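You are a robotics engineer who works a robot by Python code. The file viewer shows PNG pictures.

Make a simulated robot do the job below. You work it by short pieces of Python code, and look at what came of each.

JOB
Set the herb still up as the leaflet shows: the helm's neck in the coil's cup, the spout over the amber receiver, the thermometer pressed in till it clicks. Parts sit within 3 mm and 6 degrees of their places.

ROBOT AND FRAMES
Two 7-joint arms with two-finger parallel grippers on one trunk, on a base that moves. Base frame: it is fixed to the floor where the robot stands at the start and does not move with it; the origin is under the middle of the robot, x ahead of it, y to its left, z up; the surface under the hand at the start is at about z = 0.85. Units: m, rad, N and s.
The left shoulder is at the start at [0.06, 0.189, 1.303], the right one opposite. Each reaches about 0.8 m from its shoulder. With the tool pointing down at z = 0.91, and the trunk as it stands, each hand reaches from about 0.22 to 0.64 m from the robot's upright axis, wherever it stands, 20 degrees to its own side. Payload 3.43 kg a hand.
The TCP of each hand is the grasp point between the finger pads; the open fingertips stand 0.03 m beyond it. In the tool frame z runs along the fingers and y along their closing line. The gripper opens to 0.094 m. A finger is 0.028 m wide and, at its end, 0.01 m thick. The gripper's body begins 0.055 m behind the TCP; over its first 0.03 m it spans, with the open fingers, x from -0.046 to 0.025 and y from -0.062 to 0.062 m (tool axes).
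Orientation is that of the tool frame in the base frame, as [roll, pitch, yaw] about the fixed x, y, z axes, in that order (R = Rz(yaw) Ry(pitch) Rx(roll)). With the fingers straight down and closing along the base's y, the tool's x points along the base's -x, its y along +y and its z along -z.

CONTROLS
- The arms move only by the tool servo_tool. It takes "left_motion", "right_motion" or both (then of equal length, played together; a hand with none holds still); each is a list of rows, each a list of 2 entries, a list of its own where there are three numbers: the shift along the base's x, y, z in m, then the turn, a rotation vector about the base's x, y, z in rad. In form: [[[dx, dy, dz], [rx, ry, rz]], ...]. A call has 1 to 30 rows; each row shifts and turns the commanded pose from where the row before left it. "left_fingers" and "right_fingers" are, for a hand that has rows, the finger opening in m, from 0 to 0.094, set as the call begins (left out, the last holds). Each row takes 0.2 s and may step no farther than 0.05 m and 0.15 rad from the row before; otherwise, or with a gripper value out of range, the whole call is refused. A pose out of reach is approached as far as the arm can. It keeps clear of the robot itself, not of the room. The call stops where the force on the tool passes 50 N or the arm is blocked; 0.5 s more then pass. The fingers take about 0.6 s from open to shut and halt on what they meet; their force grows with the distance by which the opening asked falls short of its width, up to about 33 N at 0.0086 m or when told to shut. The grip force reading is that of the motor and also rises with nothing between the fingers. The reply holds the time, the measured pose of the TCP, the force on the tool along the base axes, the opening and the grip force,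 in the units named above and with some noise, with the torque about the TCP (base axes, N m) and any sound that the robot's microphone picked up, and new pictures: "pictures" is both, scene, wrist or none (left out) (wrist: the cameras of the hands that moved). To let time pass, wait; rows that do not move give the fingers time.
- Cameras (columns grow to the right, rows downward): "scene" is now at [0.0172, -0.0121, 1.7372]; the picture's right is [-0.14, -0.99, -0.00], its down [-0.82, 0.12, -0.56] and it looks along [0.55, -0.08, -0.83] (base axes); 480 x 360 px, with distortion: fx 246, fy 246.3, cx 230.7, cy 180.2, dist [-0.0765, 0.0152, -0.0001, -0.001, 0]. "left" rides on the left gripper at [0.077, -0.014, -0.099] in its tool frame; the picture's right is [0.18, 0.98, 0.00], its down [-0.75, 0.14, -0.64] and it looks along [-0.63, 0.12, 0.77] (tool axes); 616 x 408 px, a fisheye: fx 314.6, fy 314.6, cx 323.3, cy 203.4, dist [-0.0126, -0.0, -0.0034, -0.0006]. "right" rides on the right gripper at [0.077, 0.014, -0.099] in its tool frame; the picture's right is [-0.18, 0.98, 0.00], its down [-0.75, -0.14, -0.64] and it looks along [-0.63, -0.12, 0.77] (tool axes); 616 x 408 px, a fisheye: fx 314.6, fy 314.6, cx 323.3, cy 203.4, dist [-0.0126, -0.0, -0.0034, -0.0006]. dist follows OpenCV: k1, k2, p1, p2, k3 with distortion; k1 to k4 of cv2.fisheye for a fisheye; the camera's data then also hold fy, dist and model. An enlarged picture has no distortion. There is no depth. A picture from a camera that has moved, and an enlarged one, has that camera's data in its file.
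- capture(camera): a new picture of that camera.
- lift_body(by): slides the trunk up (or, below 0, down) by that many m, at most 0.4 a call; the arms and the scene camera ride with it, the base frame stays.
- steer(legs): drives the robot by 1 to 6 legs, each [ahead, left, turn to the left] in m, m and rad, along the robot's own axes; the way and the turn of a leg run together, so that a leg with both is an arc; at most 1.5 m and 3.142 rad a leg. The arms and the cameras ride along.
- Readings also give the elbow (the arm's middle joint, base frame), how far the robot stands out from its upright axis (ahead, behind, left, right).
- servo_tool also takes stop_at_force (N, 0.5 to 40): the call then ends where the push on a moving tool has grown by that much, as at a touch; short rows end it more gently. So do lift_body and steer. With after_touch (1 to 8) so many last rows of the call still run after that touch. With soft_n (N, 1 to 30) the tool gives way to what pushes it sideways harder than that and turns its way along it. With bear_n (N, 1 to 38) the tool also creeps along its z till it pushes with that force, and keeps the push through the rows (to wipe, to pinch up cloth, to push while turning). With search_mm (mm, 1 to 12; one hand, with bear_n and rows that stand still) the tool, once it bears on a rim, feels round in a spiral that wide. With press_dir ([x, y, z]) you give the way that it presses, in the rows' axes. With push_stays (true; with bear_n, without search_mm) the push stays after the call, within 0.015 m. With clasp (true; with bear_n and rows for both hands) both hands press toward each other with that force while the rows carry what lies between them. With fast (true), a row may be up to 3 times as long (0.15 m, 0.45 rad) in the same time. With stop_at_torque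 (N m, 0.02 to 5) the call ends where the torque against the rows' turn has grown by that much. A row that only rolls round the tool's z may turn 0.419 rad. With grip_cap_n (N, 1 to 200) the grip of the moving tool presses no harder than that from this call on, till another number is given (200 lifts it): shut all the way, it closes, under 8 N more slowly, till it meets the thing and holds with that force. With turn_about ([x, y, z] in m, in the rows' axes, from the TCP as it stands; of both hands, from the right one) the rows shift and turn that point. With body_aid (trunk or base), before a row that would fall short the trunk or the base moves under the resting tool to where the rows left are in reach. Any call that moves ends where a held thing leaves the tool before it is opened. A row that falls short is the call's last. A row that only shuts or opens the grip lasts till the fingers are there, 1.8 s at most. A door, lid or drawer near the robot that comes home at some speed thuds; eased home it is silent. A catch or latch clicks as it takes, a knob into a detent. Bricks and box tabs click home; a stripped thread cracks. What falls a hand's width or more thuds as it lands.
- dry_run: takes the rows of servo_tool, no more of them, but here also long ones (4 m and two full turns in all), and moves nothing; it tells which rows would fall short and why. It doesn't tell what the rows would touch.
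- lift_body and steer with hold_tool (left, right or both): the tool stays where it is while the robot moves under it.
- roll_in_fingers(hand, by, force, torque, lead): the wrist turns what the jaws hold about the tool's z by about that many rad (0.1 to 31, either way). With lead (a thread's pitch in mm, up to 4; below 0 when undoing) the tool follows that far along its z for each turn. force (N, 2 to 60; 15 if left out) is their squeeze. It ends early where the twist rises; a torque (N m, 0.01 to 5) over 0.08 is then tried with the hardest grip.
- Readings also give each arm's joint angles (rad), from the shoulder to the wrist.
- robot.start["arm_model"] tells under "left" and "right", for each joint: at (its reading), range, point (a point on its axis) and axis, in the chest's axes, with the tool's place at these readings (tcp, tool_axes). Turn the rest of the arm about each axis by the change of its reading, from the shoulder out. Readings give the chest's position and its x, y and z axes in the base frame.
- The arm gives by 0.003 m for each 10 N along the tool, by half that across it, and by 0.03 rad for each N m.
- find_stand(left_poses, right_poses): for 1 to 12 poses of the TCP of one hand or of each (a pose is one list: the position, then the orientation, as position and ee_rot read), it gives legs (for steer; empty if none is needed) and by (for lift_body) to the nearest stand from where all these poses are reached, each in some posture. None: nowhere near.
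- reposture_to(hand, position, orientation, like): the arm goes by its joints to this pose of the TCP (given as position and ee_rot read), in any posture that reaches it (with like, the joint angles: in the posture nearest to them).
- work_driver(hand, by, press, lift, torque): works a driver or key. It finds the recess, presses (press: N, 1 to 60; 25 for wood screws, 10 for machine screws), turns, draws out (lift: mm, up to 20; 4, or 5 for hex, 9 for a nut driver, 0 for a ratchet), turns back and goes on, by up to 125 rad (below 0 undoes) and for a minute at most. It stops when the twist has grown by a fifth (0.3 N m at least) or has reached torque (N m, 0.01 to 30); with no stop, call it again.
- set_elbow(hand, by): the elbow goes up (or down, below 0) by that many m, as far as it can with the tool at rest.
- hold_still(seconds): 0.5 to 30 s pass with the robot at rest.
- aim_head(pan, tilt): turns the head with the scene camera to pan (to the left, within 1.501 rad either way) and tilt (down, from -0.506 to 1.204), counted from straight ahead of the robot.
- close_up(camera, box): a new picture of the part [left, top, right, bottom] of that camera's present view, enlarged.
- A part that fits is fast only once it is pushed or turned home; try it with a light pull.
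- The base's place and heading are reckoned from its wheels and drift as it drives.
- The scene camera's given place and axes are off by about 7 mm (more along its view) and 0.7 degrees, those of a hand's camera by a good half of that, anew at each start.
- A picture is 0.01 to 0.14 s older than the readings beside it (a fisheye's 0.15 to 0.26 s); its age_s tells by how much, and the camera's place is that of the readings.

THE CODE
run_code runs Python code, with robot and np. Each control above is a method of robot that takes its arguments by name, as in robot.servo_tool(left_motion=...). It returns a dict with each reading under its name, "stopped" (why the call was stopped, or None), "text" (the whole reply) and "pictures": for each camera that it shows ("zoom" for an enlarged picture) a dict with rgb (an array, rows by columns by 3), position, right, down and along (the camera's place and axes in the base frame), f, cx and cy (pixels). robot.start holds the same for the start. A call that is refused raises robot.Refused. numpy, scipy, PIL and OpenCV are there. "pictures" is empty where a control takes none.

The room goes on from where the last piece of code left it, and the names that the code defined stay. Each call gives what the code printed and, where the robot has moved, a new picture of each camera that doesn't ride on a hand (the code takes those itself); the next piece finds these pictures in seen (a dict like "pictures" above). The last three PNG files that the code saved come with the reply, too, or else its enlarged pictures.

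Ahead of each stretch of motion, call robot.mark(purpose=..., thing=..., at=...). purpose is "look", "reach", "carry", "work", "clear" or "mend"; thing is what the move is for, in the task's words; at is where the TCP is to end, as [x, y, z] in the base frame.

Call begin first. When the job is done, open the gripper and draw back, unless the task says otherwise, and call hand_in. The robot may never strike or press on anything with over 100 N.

Request:
begin()

```text
The code runs in /workdir/runs/start0.
t: 0.0
left_position: [0.4136, -0.0103, 1.13]
left_ee_rot: [3.141, 0.0, -3.141]
left_ft_force: [0.5, 0.4, 0.2]
left_torque: [0.0, 0.02, -0.02]
left_gripper_width: 0.0941
left_finger_force: 0.2
left_joint angles: [-0.511, 0.578, 0.134, 1.799, 0.0, 0.63, 0.513]
left_elbow: [0.2505, 0.0825, 1.5355]
right_position: [0.3129, -0.2707, 1.1333]
right_ee_rot: [-3.141, -0.001, -3.141]
right_ft_force: [0.4, 0.3, 0.3]
right_torque: [0.0, 0.01, 0.02]
right_gripper_width: 0.0939
right_finger_force: 0.1
right_joint angles: [0.312, 0.169, 0.358, 2.255, 0.0, 0.36, -0.312]
right_elbow: [0.1908, -0.2332, 1.5808]
trunk travel left (down, up): [-0.875, 0.115]
robot x, y, heading: [0.0028, -0.0026, -0.0]
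stands out: [0.468, 0.23, 0.277, 0.333]
chest position: [0.002, -0.0007, 1.3021]
chest axes: [[1.0, 0.0, -0.0013], [0.0, 1.0, 0.0008], [0.0013, -0.0008, 1.0]]
head pan, tilt: [-0.141, 0.976]
at 0 s; pictures: scene
```

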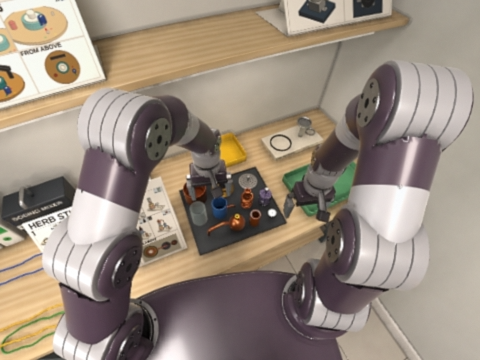

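```python
from PIL import Image
import json
print(robot.start.keys())
def save(p,name,scale=1):
    im=Image.fromarray(p['rgb'])
    if scale!=1: im=im.resize((int(im.width*scale),int(im.height*scale)),Image.LANCZOS)
    im.save(name)
def info(p): return {k:(np.round(v,4).tolist() if isinstance(v,(list,np.ndarray)) else v) for k,v in p.items() if k!='rgb'}
r=robot.close_up(camera='scene',box=[170,150,300,260]); print(r['pictures'].keys()); z=r['pictures']['zoom']; save(z,'a.png'); print(info(z), z['rgb'].shape)
L0=robot.capture(camera='left')['pictures']['left']; save(L0,'l.png',2); print(info(L0))
R0=robot.capture(camera='right')['pictures']['right']; save(R0,'r.png',2); print(info(R0))
print(robot.start['arm_model'])
```

```text
dict_keys(['stopped', 'text', 't', 'left_position', 'left_ee_rot', 'left_ft_force', 'left_torque', 'left_gripper_width', 'left_finger_force', 'left_joint angles', 'left_elbow', 'right_position', 'right_ee_rot', 'right_ft_force', 'right_torque', 'right_gripper_width', 'right_finger_force', 'right_joint angles', 'right_elbow', 'trunk travel left (down, up)', 'robot x, y, heading', 'stands out', 'chest position', 'chest axes', 'head pan, tilt', 'pictures', 'arm_model'])
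dict_keys(['zoom'])
{'position': [0.0172, -0.0121, 1.7372], 'right': [-0.1404, -0.9901, -0.0006], 'down': [-0.8209, 0.1168, -0.559], 'along': [0.5535, -0.078, -0.8292], 'f': 792.4, 'cx': 225.5, 'cy': 97.8, 'age_s': 0.037} (358, 480, 3)
{'position': [0.3361, -0.0251, 1.2299], 'right': [-0.1837, 0.983, 0.0015], 'down': [0.7541, 0.14, 0.6418], 'along': [0.6306, 0.1191, -0.767], 'f': 314.6, 'cx': 323.3, 'cy': 203.4, 'fy': 314.6, 'dist': [-0.0126, -0.0, -0.0034, -0.0006], 'model': 'fisheye', 'age_s': 0.224}
{'position': [0.2351, -0.2564, 1.2315], 'right': [0.185, 0.9827, -0.0007], 'down': [0.7547, -0.1416, 0.6406], 'along': [0.6295, -0.119, -0.7678], 'f': 314.6, 'cx': 323.3, 'cy': 203.4, 'fy': 314.6, 'dist': [-0.0126, -0.0, -0.0034, -0.0006], 'model': 'fisheye', 'age_s': 0.175}
{'left': {'at': [-0.51208, 0.57735, 0.13404, 1.79891, -0.00017, 0.63076, 0.51225], 'range': [[-2.25147, 2.25147], [-0.31416, 2.70526], [-0.45379, 1.65806], [0.03491, 2.56563], [-2.86234, 2.86234], [-2.00713, 0.95993], [-3.00197, 3.00197]], 'point': [[0.0584, 0.1898, -0.0997], [0.0583, 0.1899, 0.0003], [0.1336, 0.1476, 0.1335], [0.2468, 0.084, 0.2313], [0.3158, 0.0452, 0.182], [0.4106, -0.0081, 0.0337], [0.4107, -0.0082, -0.0363]], 'axis': [[-0.0013, 0.0008, 1.0], [0.49, 0.8717, -0.0001], [0.49, 0.8717, -0.0001], [0.49, 0.8717, -0.0001], [-0.5155, 0.2899, 0.8064], [0.4902, 0.8716, 0.0001], [-0.0018, 0.0009, 1.0]], 'slides': [False, False, False, False, False, False, False], 'tcp': [0.4109, -0.0083, -0.1713], 'tool_axes': [[-1.0, 0.0, -0.0018], [0.0, 1.0, -0.0009], [0.0018, -0.0009, -1.0]]}, 'right': {'at': [0.31224, 0.1686, 0.35814, 2.25409, 0.00017, 0.36041, -0.31241], 'range': [[-2.25147, 2.25147], [-0.31416, 2.70526], [-0.45379, 1.65806], [0.03491, 2.56563], [-2.86234, 2.86234], [-2.00713, 0.95993],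 [-3.00197, 3.00197]], 'point': [[0.0584, -0.1878, -0.0994], [0.0583, -0.1877, 0.0006], [0.0834, -0.1958, 0.1572], [0.1877, -0.2294, 0.2772], [0.2478, -0.2488, 0.2085], [0.3098, -0.2689, 0.0365], [0.3099, -0.269, -0.0335]], 'axis': [[0.0013, -0.0008, -1.0], [0.3071, 0.9517, -0.0004], [0.3071, 0.9517, -0.0004], [0.3071, 0.9517, -0.0004], [0.3371, -0.1092, -0.9351], [0.3073, 0.9516, -0.0003], [0.0016, -0.0009, -1.0]], 'slides': [False, False, False, False, False, False, False], 'tcp': [0.3101, -0.2691, -0.1685], 'tool_axes': [[-1.0, -0.0001, -0.0016], [-0.0001, 1.0, -0.0009], [0.0016, -0.0009, -1.0]]}}
at 0 s; pictures: a.png, l.png, r.png
```

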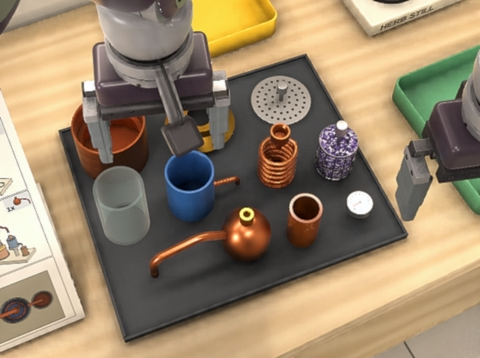

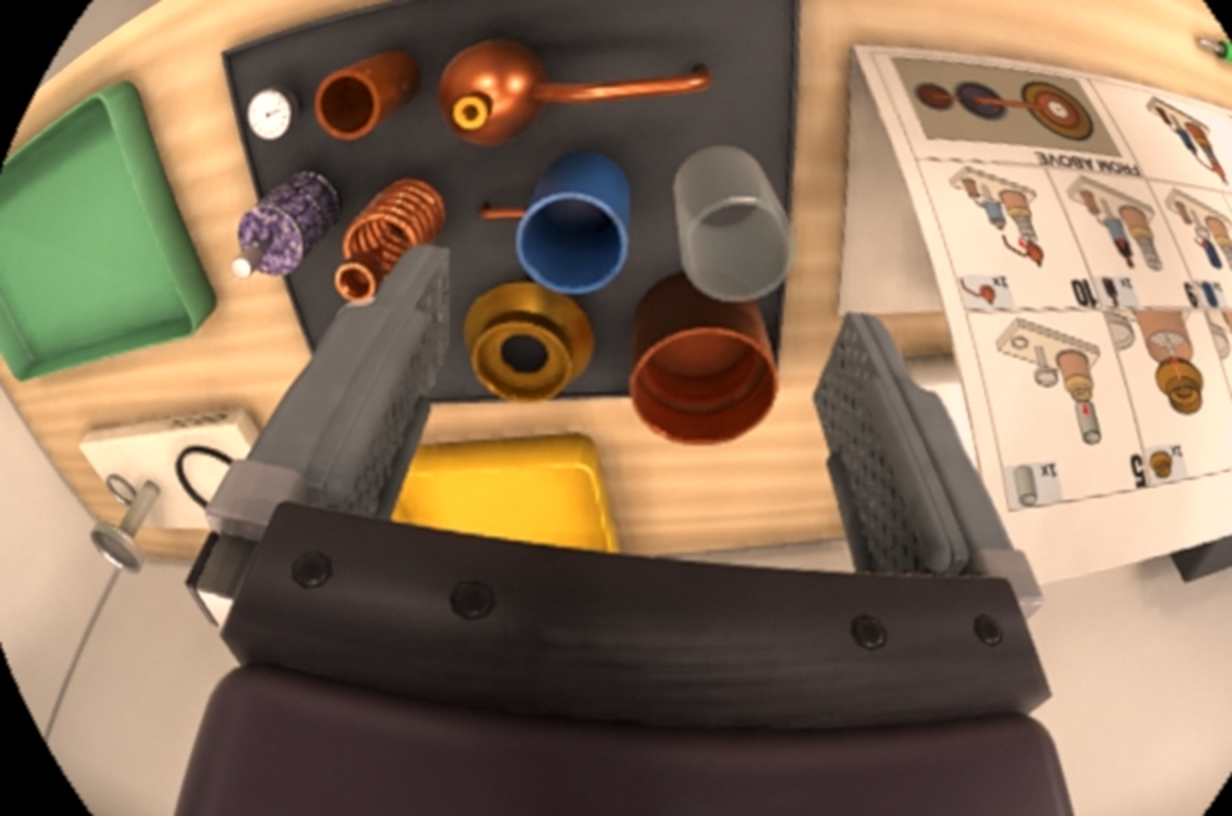

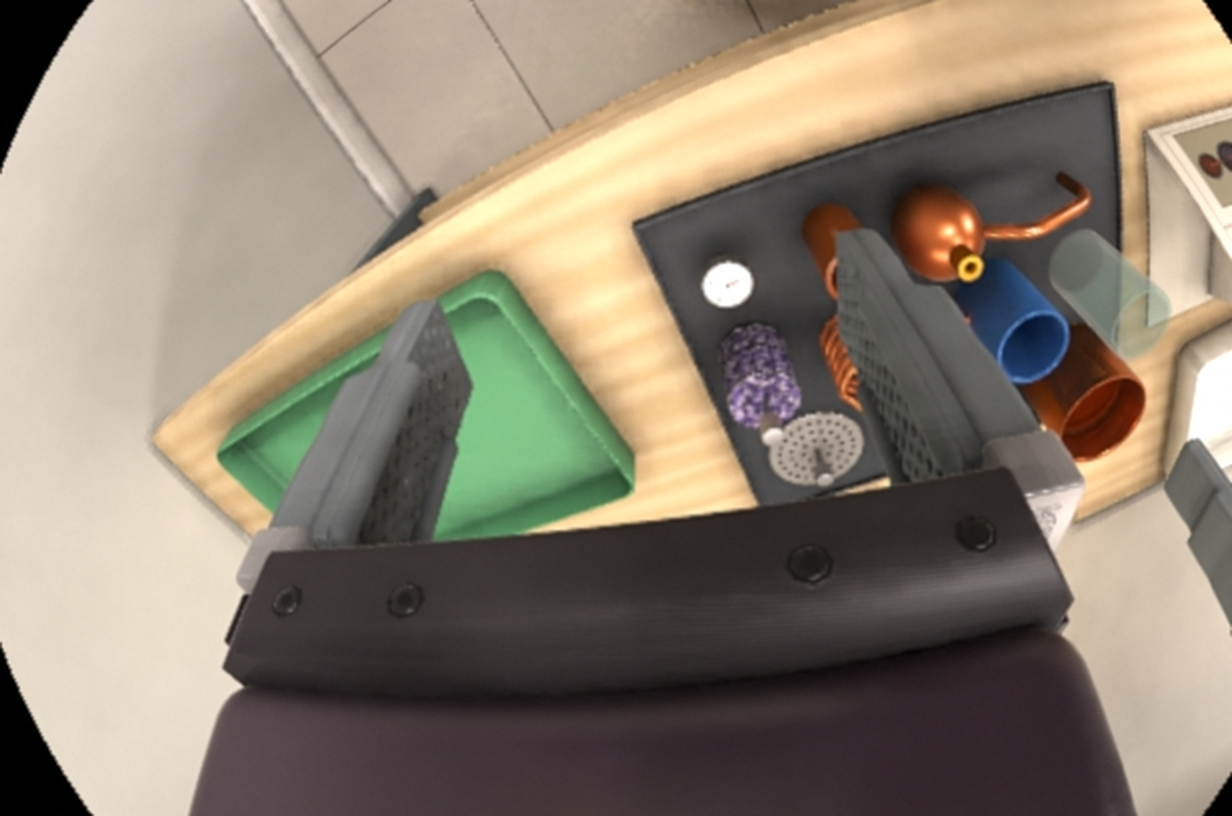

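```python
def zoom(cam,box,name=None,scale=1,rot=0):
    z=robot.close_up(camera=cam,box=box)['pictures']['zoom']
    if name:
        im=Image.fromarray(z['rgb'])
        if scale!=1: im=im.resize((int(im.width*scale),int(im.height*scale)),Image.LANCZOS)
        if rot: im=im.rotate(rot,expand=True)
        im.save(name)
    return z
z=zoom('left',[420,10,616,150],'a.png',2,180); print(info(z),z['rgb'].shape)
z=zoom('left',[440,130,616,290],'b.png',2,180)
z=zoom('scene',[10,165,200,290],'c.png',2)
```

```text
{'position': [0.3361, -0.0251, 1.2299], 'right': [-0.1837, 0.983, 0.0015], 'down': [0.7541, 0.14, 0.6418], 'along': [0.6306, 0.1191, -0.767], 'f': 313.1, 'cx': -55.7, 'cy': 671.4, 'age_s': 0.224} (616, 616, 3)
at 0 s; pictures: a.png, b.png, c.png
```

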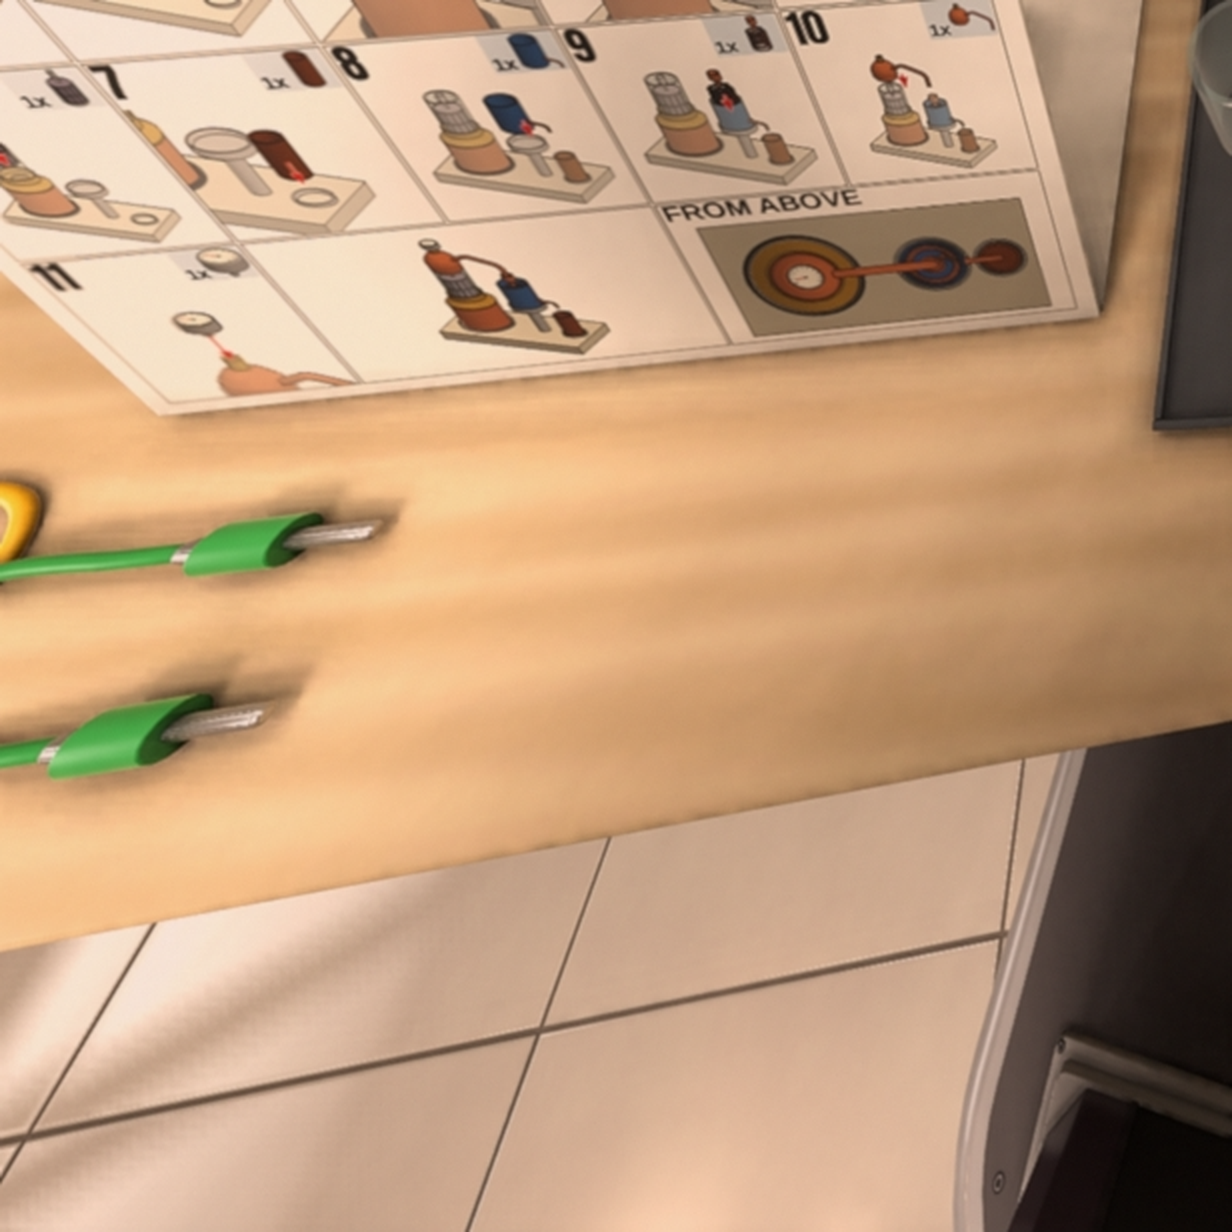

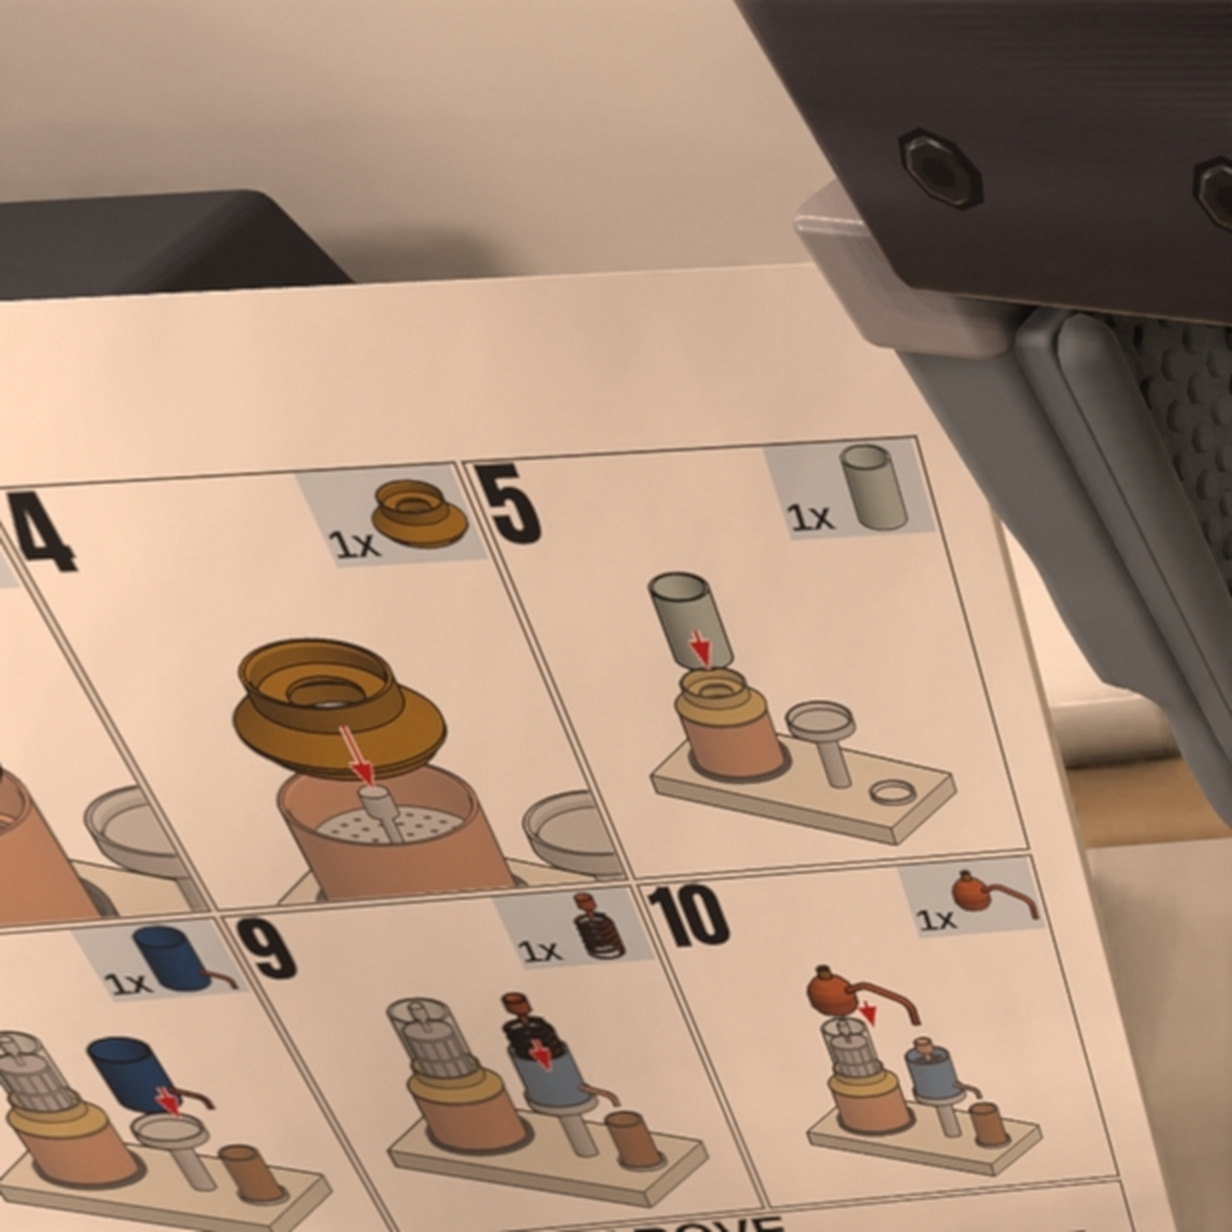

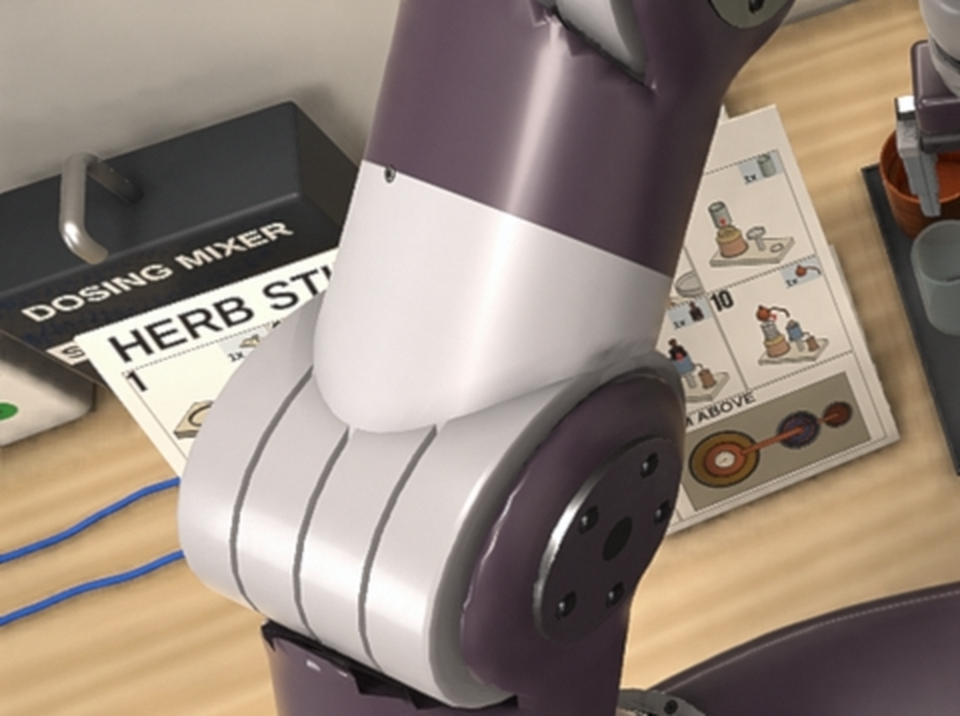

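```python
z=zoom('left',[560,130,616,240],'a.png',2,180); print(info(z))
z=zoom('left',[530,30,616,150],'b.png',2,180); print(info(z))
z=zoom('scene',[250,105,340,170],'c.png',2)
```

```text
{'position': [0.3361, -0.0251, 1.2299], 'right': [-0.1837, 0.983, 0.0015], 'down': [0.7541, 0.14, 0.6418], 'along': [0.6306, 0.1191, -0.767], 'f': 1158.7, 'cx': -1069.1, 'cy': 414.5, 'age_s': 0.224}
{'position': [0.3361, -0.0251, 1.2299], 'right': [-0.1837, 0.983, 0.0015], 'down': [0.7541, 0.14, 0.6418], 'along': [0.6306, 0.1191, -0.767], 'f': 661.0, 'cx': -520.8, 'cy': 711.6, 'age_s': 0.224}
at 0 s; pictures: a.png, b.png, c.png
```

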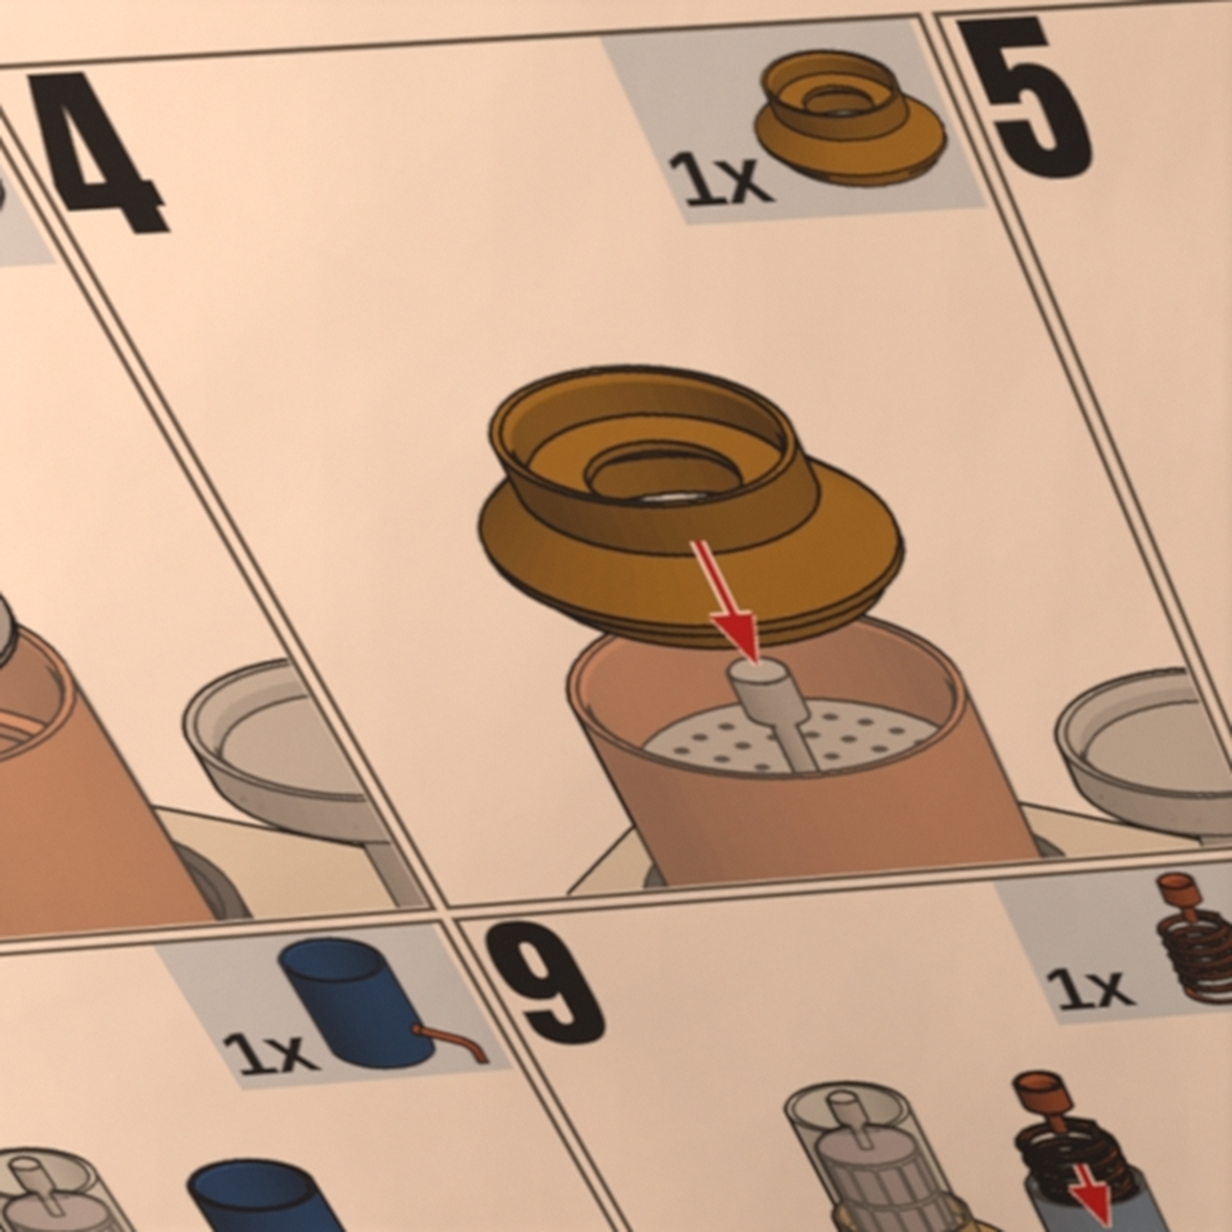

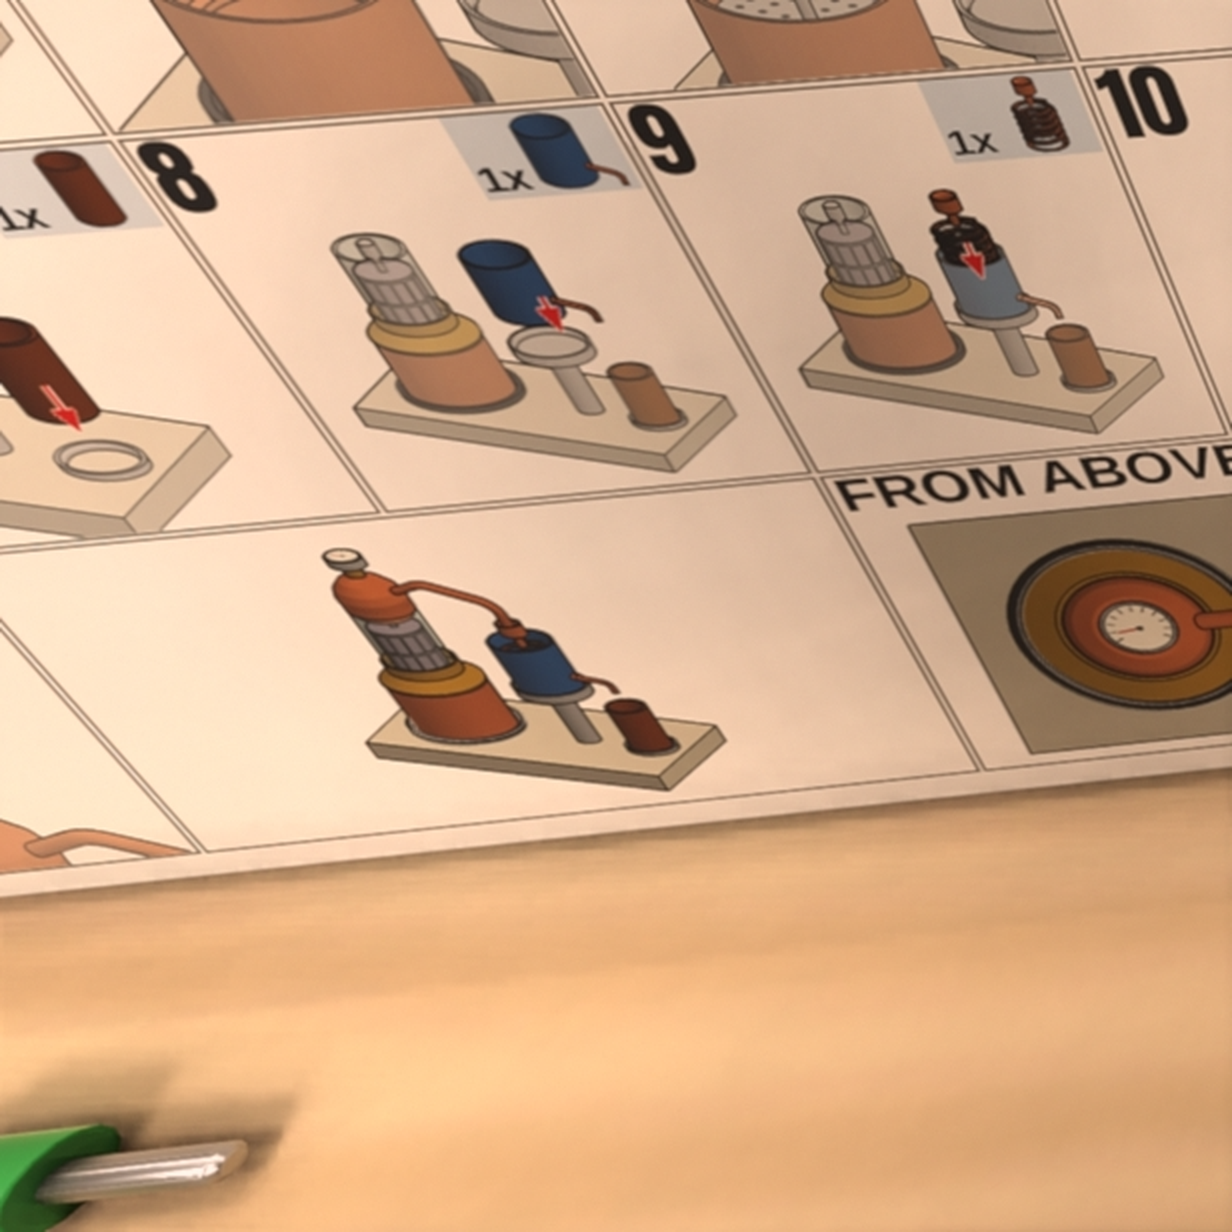

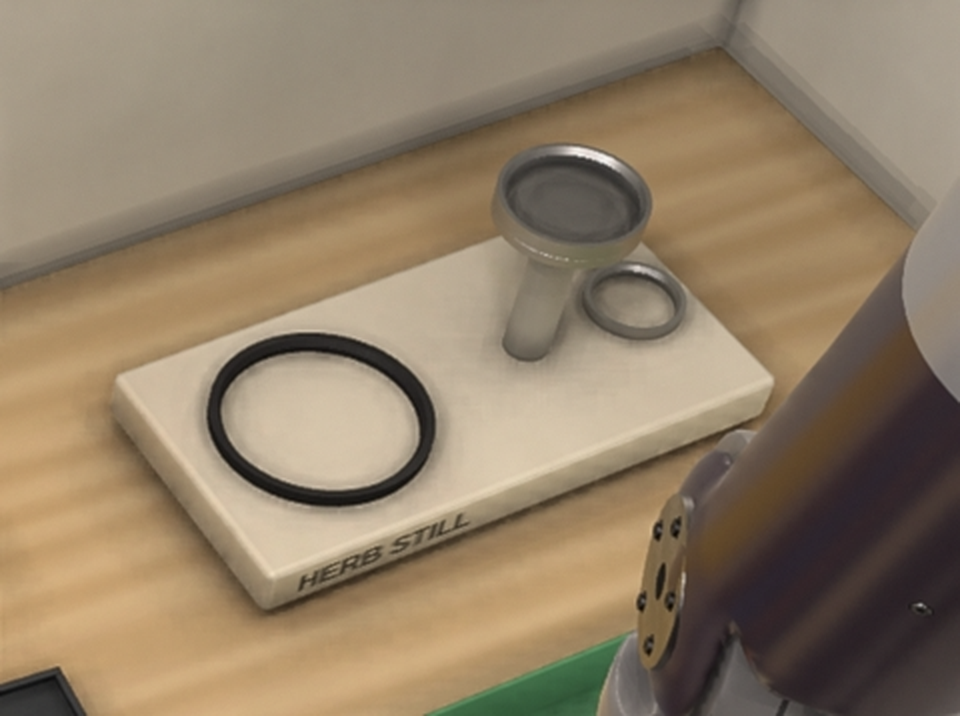

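```python
z=zoom('left',[590,10,616,300],'a.png',2,180); print(info(z))
z=zoom('left',[600,90,616,230],'b.png',2,180); print(info(z))
z=zoom('scene',[140,0,420,270],'c.png',2)
S0=robot.capture(camera='scene')['pictures']['scene']; print(info(S0))
```

```text
{'position': [0.3361, -0.0251, 1.2299], 'right': [-0.1837, 0.983, 0.0015], 'down': [0.7541, 0.14, 0.6418], 'along': [0.6306, 0.1191, -0.767], 'f': 234.3, 'cx': 113.2, 'cy': 502.4, 'age_s': 0.224}
{'position': [0.3361, -0.0251, 1.2299], 'right': [-0.1837, 0.983, 0.0015], 'down': [0.7541, 0.14, 0.6418], 'along': [0.6306, 0.1191, -0.767], 'f': 869.9, 'cx': -884.9, 'cy': 506.2, 'age_s': 0.224}
{'position': [0.0172, -0.0121, 1.7372], 'right': [-0.1404, -0.9901, -0.0006], 'down': [-0.8209, 0.1168, -0.559], 'along': [0.5535, -0.078, -0.8292], 'f': 246.0, 'cx': 230.7, 'cy': 180.2, 'fy': 246.3, 'dist': [-0.0765, 0.0152, -0.0001, -0.001, 0.0], 'model': 'radial', 'age_s': 0.037}
at 0 s; pictures: a.png, b.png, c.png
```

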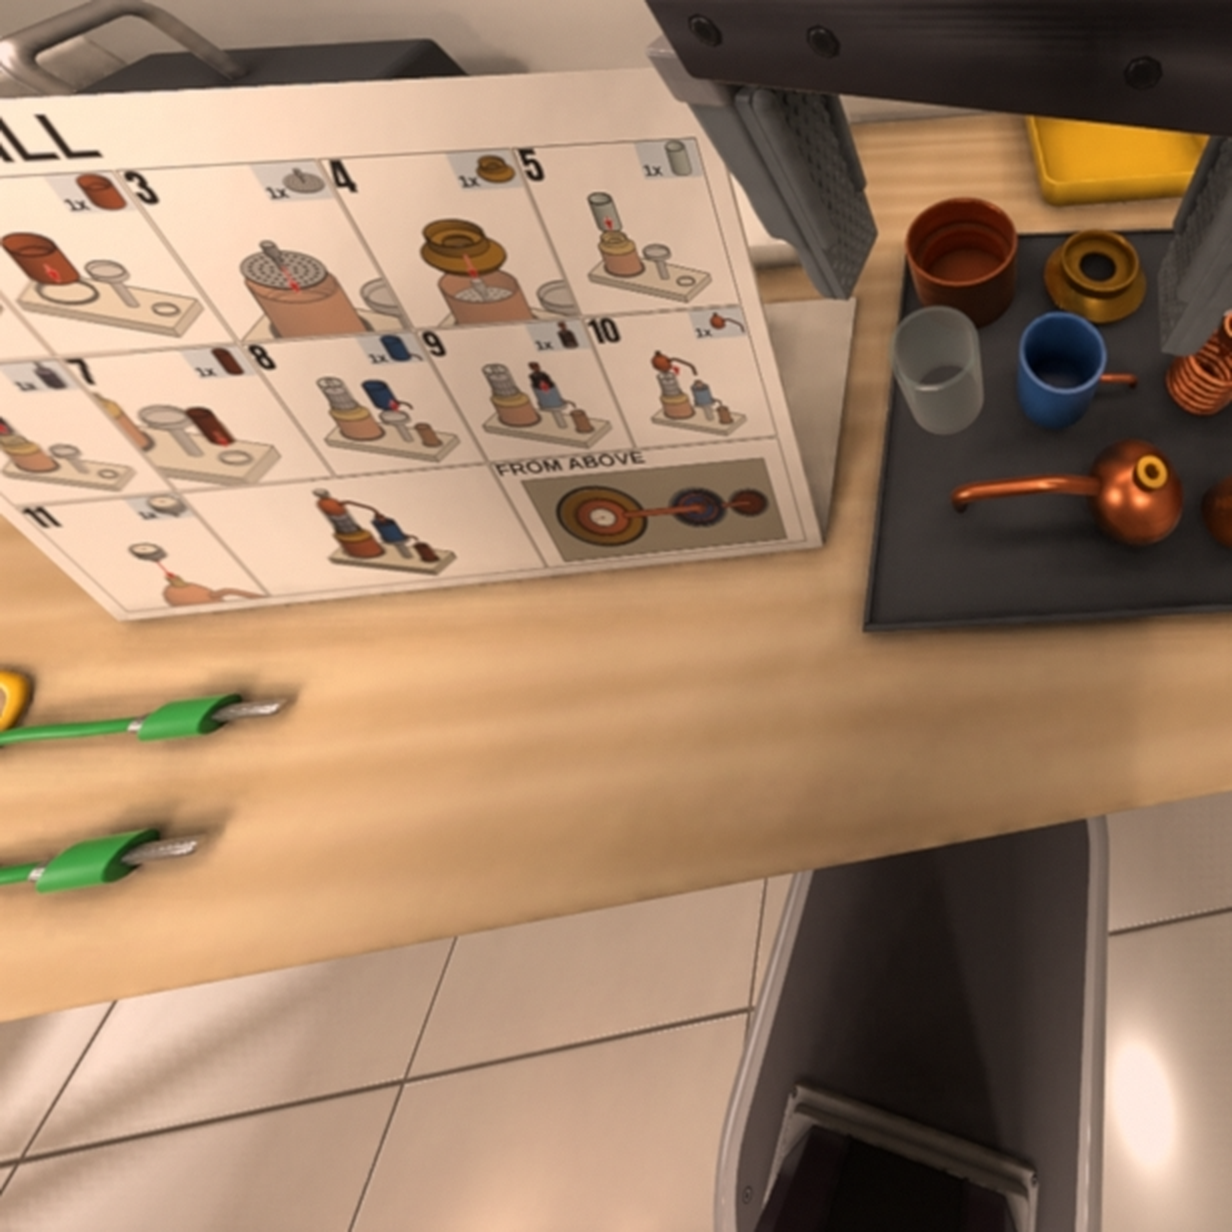

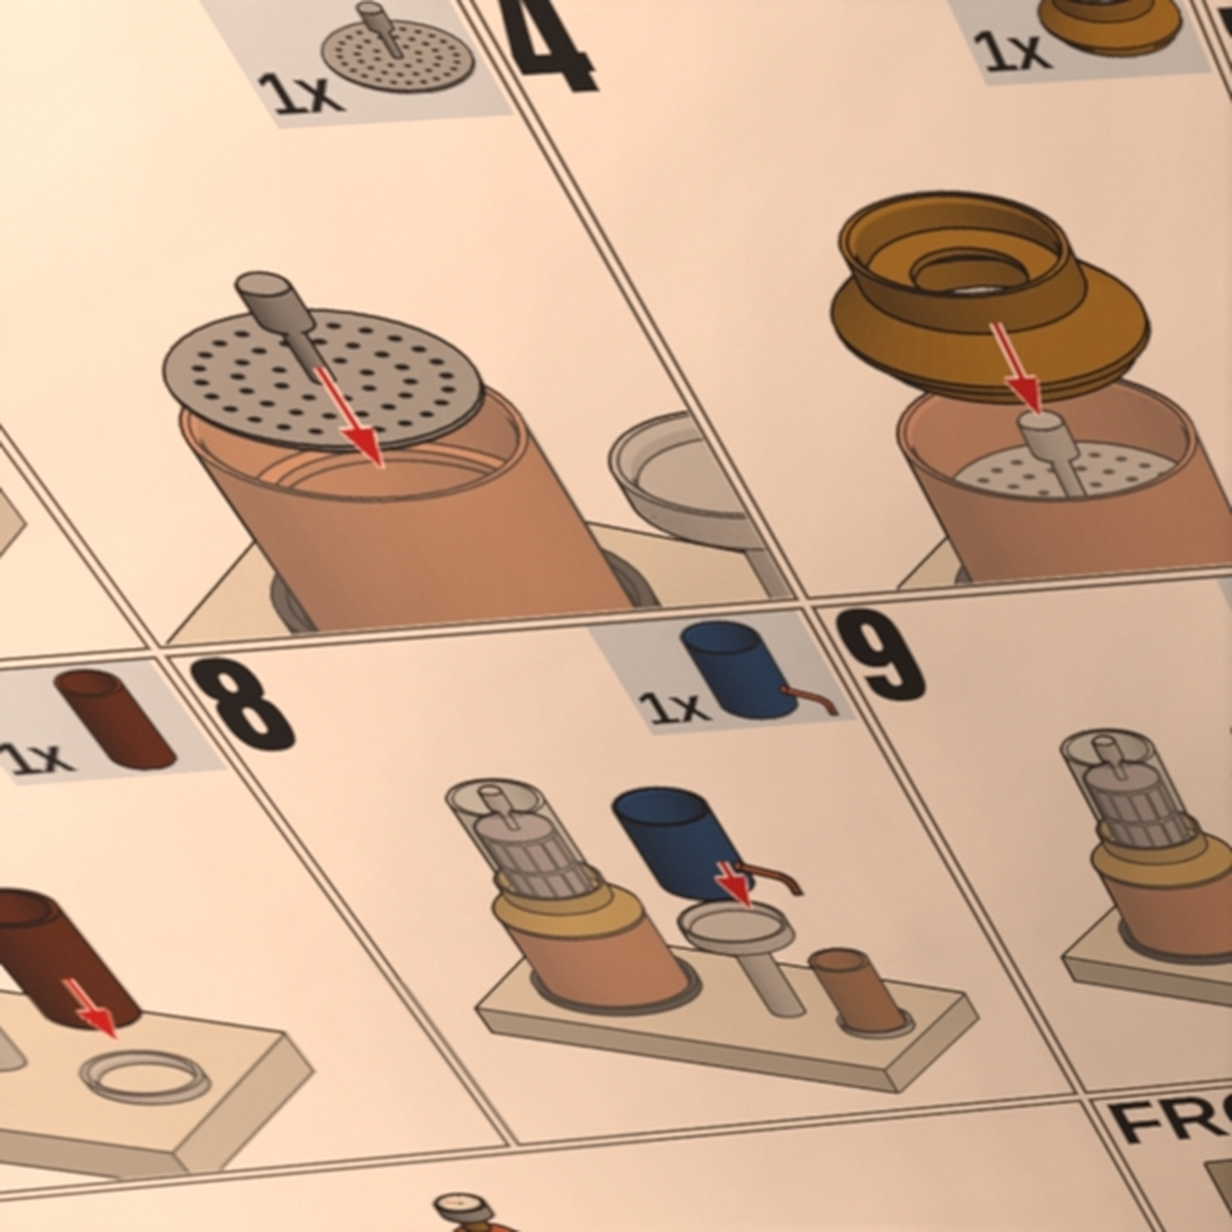

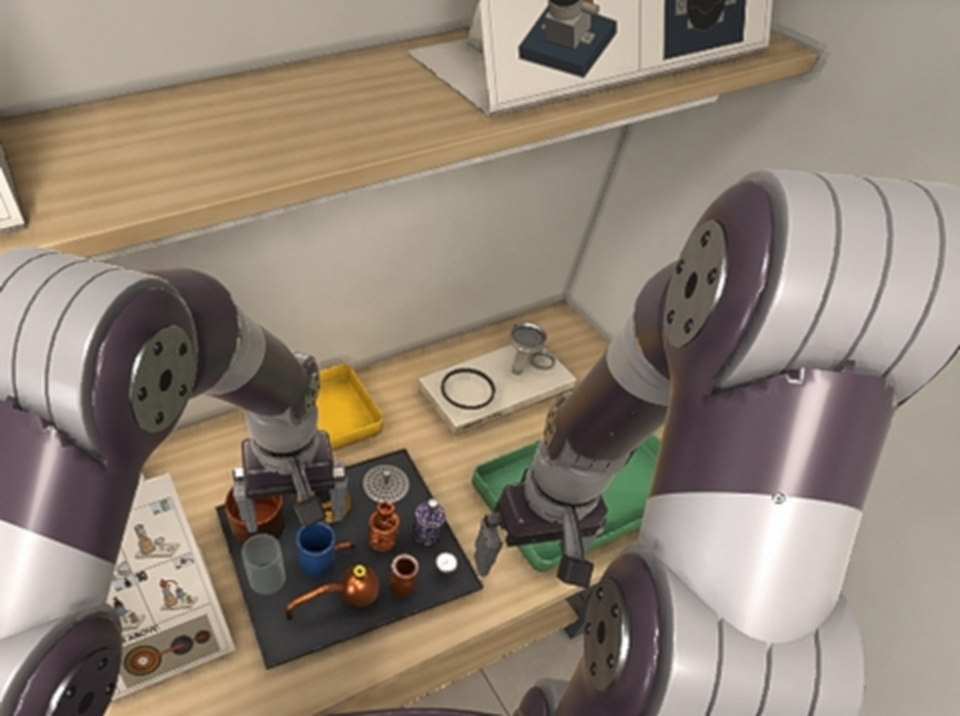

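```python
import cv2
from scipy.spatial.transform import Rotation as Rot
from scipy.optimize import least_squares
np.set_printoptions(precision=4,suppress=True,linewidth=150)
def camR(p): 
    M=np.array([p['right'],p['down'],p['along']]).T
    U,s,Vt=np.linalg.svd(M); return U@Vt
def ray(p,u,v):
    m=p.get('model')
    if m=='fisheye':
        K=np.array([[p['f'],0,p['cx']],[0,p['fy'],p['cy']],[0,0,1.]])
        x,y=cv2.fisheye.undistortPoints(np.array([[[u,v]]],float),K,np.array(p['dist'],float))[0,0]
    elif m=='radial':
        K=np.array([[p['f'],0,p['cx']],[0,p['fy'],p['cy']],[0,0,1.]])
        x,y=cv2.undistortPoints(np.array([[[u,v]]],float),K,np.array(p['dist'],float))[0,0]
    else:
        x=(u-p['cx'])/p['f']; y=(v-p['cy'])/p['f']
    d=camR(p)@np.array([x,y,1.]); return np.array(p['position'],float),d/np.linalg.norm(d)
def proj(p,P):
    P=np.atleast_2d(np.array(P,float)); q=(P-np.array(p['position']))@camR(p)
    m=p.get('model')
    if m=='fisheye':
        r=np.hypot(q[:,0],q[:,1]); th=np.arctan2(r,q[:,2]); k=p['dist']
        td=th*(1+k[0]*th**2+k[1]*th**4+k[2]*th**6+k[3]*th**8)
        return np.c_[p['cx']+p['f']*td*q[:,0]/r,p['cy']+p['fy']*td*q[:,1]/r]
    x=q[:,0]/q[:,2]; y=q[:,1]/q[:,2]
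    if m=='radial':
        k1,k2,p1,p2,k3=p['dist']; r2=x*x+y*y; s=1+k1*r2+k2*r2**2+k3*r2**3
        xd=x*s+2*p1*x*y+p2*(r2+2*x*x); yd=y*s+p1*(r2+2*y*y)+2*p2*x*y
        return np.c_[p['cx']+p['f']*xd,p['cy']+p['fy']*yd]
    return np.c_[p['cx']+p['f']*x,p['cy']+p['f']*y]
def onz(p,u,v,z):
    o,d=ray(p,u,v); return o+d*(z-o[2])/d[2]
def tri(*obs):
    A=np.zeros((3,3)); b=np.zeros(3); rs=[]
    for p,u,v in obs:
        o,d=ray(p,u,v); M=np.eye(3)-np.outer(d,d); A+=M; b+=M@o; rs.append((o,M))
    X=np.linalg.solve(A,b); return X,[round(float(np.linalg.norm(M@(X-o))),4) for o,M in rs]
Zs=z
for n,(u,v) in dict(boardFL=(455,433),boardFR=(575,385),boardBL=(420,382),ring=(468,388),smallring=(542,360),corner=(567,299),wallback=(300,378),trayFL=(267,668),trayFR=(482,586),trayBR=(404,449),trayBL=(216,509),benchfront=(450,668),benchfront2=(570,592)).items():
    print(n,onz(Zs,u/2,v/2,0.85))
# triangulate tray corners
print(tri((Zs,482/2,586/2),(L0,224/2,53/2),(R0,635/2,224/2)))
print(tri((Zs,267/2,668/2),(R0,1112/2,84/2)))
print('thermo',tri((Zs,446/2,563/2),(L0,269/2,114/2),(R0,727/2,284/2)))
print('helm top',tri((Zs,360/2,571/2),(L0,470/2,112/2),(R0,970/2,267/2)))
print('basket top',tri((Zs,432/2,502/2),(L0,242/2,268/2),(R0,772/2,437/2)))
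print('blue top',tri((Zs,316/2,540/2),(L0,573/2,243/2),(R0,1033/2,346/2)))
for zz in (1.2,1.25,1.3,1.35,1.4):
    print(zz,[onz(Zs,u/2,v/2,zz) for u,v in [(200,222),(820,58),(200,90),(780,25)]])
```

```text
boardFL [ 0.6889 -0.3162  0.85  ]
boardFR [ 0.7732 -0.579   0.85  ]
boardBL [ 0.824  -0.2788  0.85  ]
ring [ 0.7951 -0.3686  0.85  ]
smallring [ 0.8485 -0.5368  0.85  ]
corner [ 1.0214 -0.6514  0.85  ]
wallback [ 0.8682 -0.0452  0.85  ]
trayFL [0.3015 0.0606 0.85  ]
trayFR [ 0.3831 -0.284   0.85  ]
trayBR [ 0.6657 -0.2151  0.85  ]
trayBL [0.5851 0.1275 0.85  ]
benchfront [ 0.264  -0.2034  0.85  ]
benchfront2 [ 0.3538 -0.4177  0.85  ]
(array([ 0.393 , -0.2924,  0.848 ]), [0.0106, 0.008, 0.0027])
(array([0.3118, 0.0623, 0.8433]), [0.0079, 0.0079])
thermo (array([ 0.4307, -0.239 ,  0.8747]), [0.0128, 0.0076, 0.0052])
helm top (array([ 0.4134, -0.0949,  0.92  ]), [0.0103, 0.006, 0.0047])
basket top (array([ 0.5003, -0.2235,  0.9484]), [0.0124, 0.0068, 0.0064])
blue top (array([ 0.478 , -0.0358,  0.9197]), [0.0131, 0.0065, 0.0066])
1.2 [array([0.8698, 0.0837, 1.2   ]), array([ 1.2553, -1.1514,  1.2   ]), array([1.2937, 0.0795, 1.2   ]), array([ 1.4172, -1.1587,  1.2   ])]
1.25 [array([0.7905, 0.0748, 1.25  ]), array([ 1.14  , -1.0453,  1.25  ]), array([1.1749, 0.0709, 1.25  ]), array([ 1.2869, -1.052 ,  1.25  ])]
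1.3 [array([0.7111, 0.0659, 1.3   ]), array([ 1.0248, -0.9393,  1.3   ]), array([1.0561, 0.0624, 1.3   ]), array([ 1.1566, -0.9453,  1.3   ])]
1.35 [array([0.6318, 0.0569, 1.35  ]), array([ 0.9096, -0.8332,  1.35  ]), array([0.9373, 0.0539, 1.35  ]), array([ 1.0263, -0.8385,  1.35  ])]
1.4 [array([0.5524, 0.048 , 1.4   ]), array([ 0.7943, -0.7272,  1.4   ]), array([0.8185, 0.0454, 1.4   ]), array([ 0.896 , -0.7318,  1.4   ])]
at 0 s; pictures: none, as the robot has not moved
```

```python
Za=zoom('left',[60,0,560,10],'a.png',2,180); print(info(Za))
Zb=zoom('right',[60,0,560,10],'b.png',2,180); print(info(Zb))
Zc=zoom('left',[20,180,150,310],'c.png',2,180); print(info(Zc))
```

```text
{'position': [0.3361, -0.0251, 1.2299], 'right': [-0.1837, 0.983, 0.0015], 'down': [0.7541, 0.14, 0.6418], 'along': [0.6306, 0.1191, -0.767], 'f': 229.2, 'cx': 339.6, 'cy': 491.3, 'age_s': 0.224}
{'position': [0.2351, -0.2564, 1.2315], 'right': [0.185, 0.9827, -0.0007], 'down': [0.7547, -0.1416, 0.6406], 'along': [0.6295, -0.119, -0.7678], 'f': 229.2, 'cx': 339.6, 'cy': 491.3, 'age_s': 0.175}
{'position': [0.3361, -0.0251, 1.2299], 'right': [-0.1837, 0.983, 0.0015], 'down': [0.7541, 0.14, 0.6418], 'along': [0.6306, 0.1191, -0.767], 'f': 619.7, 'cx': 999.3, 'cy': 167.9, 'age_s': 0.224}
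at 0 s; pictures: a.png, b.png, c.png
```

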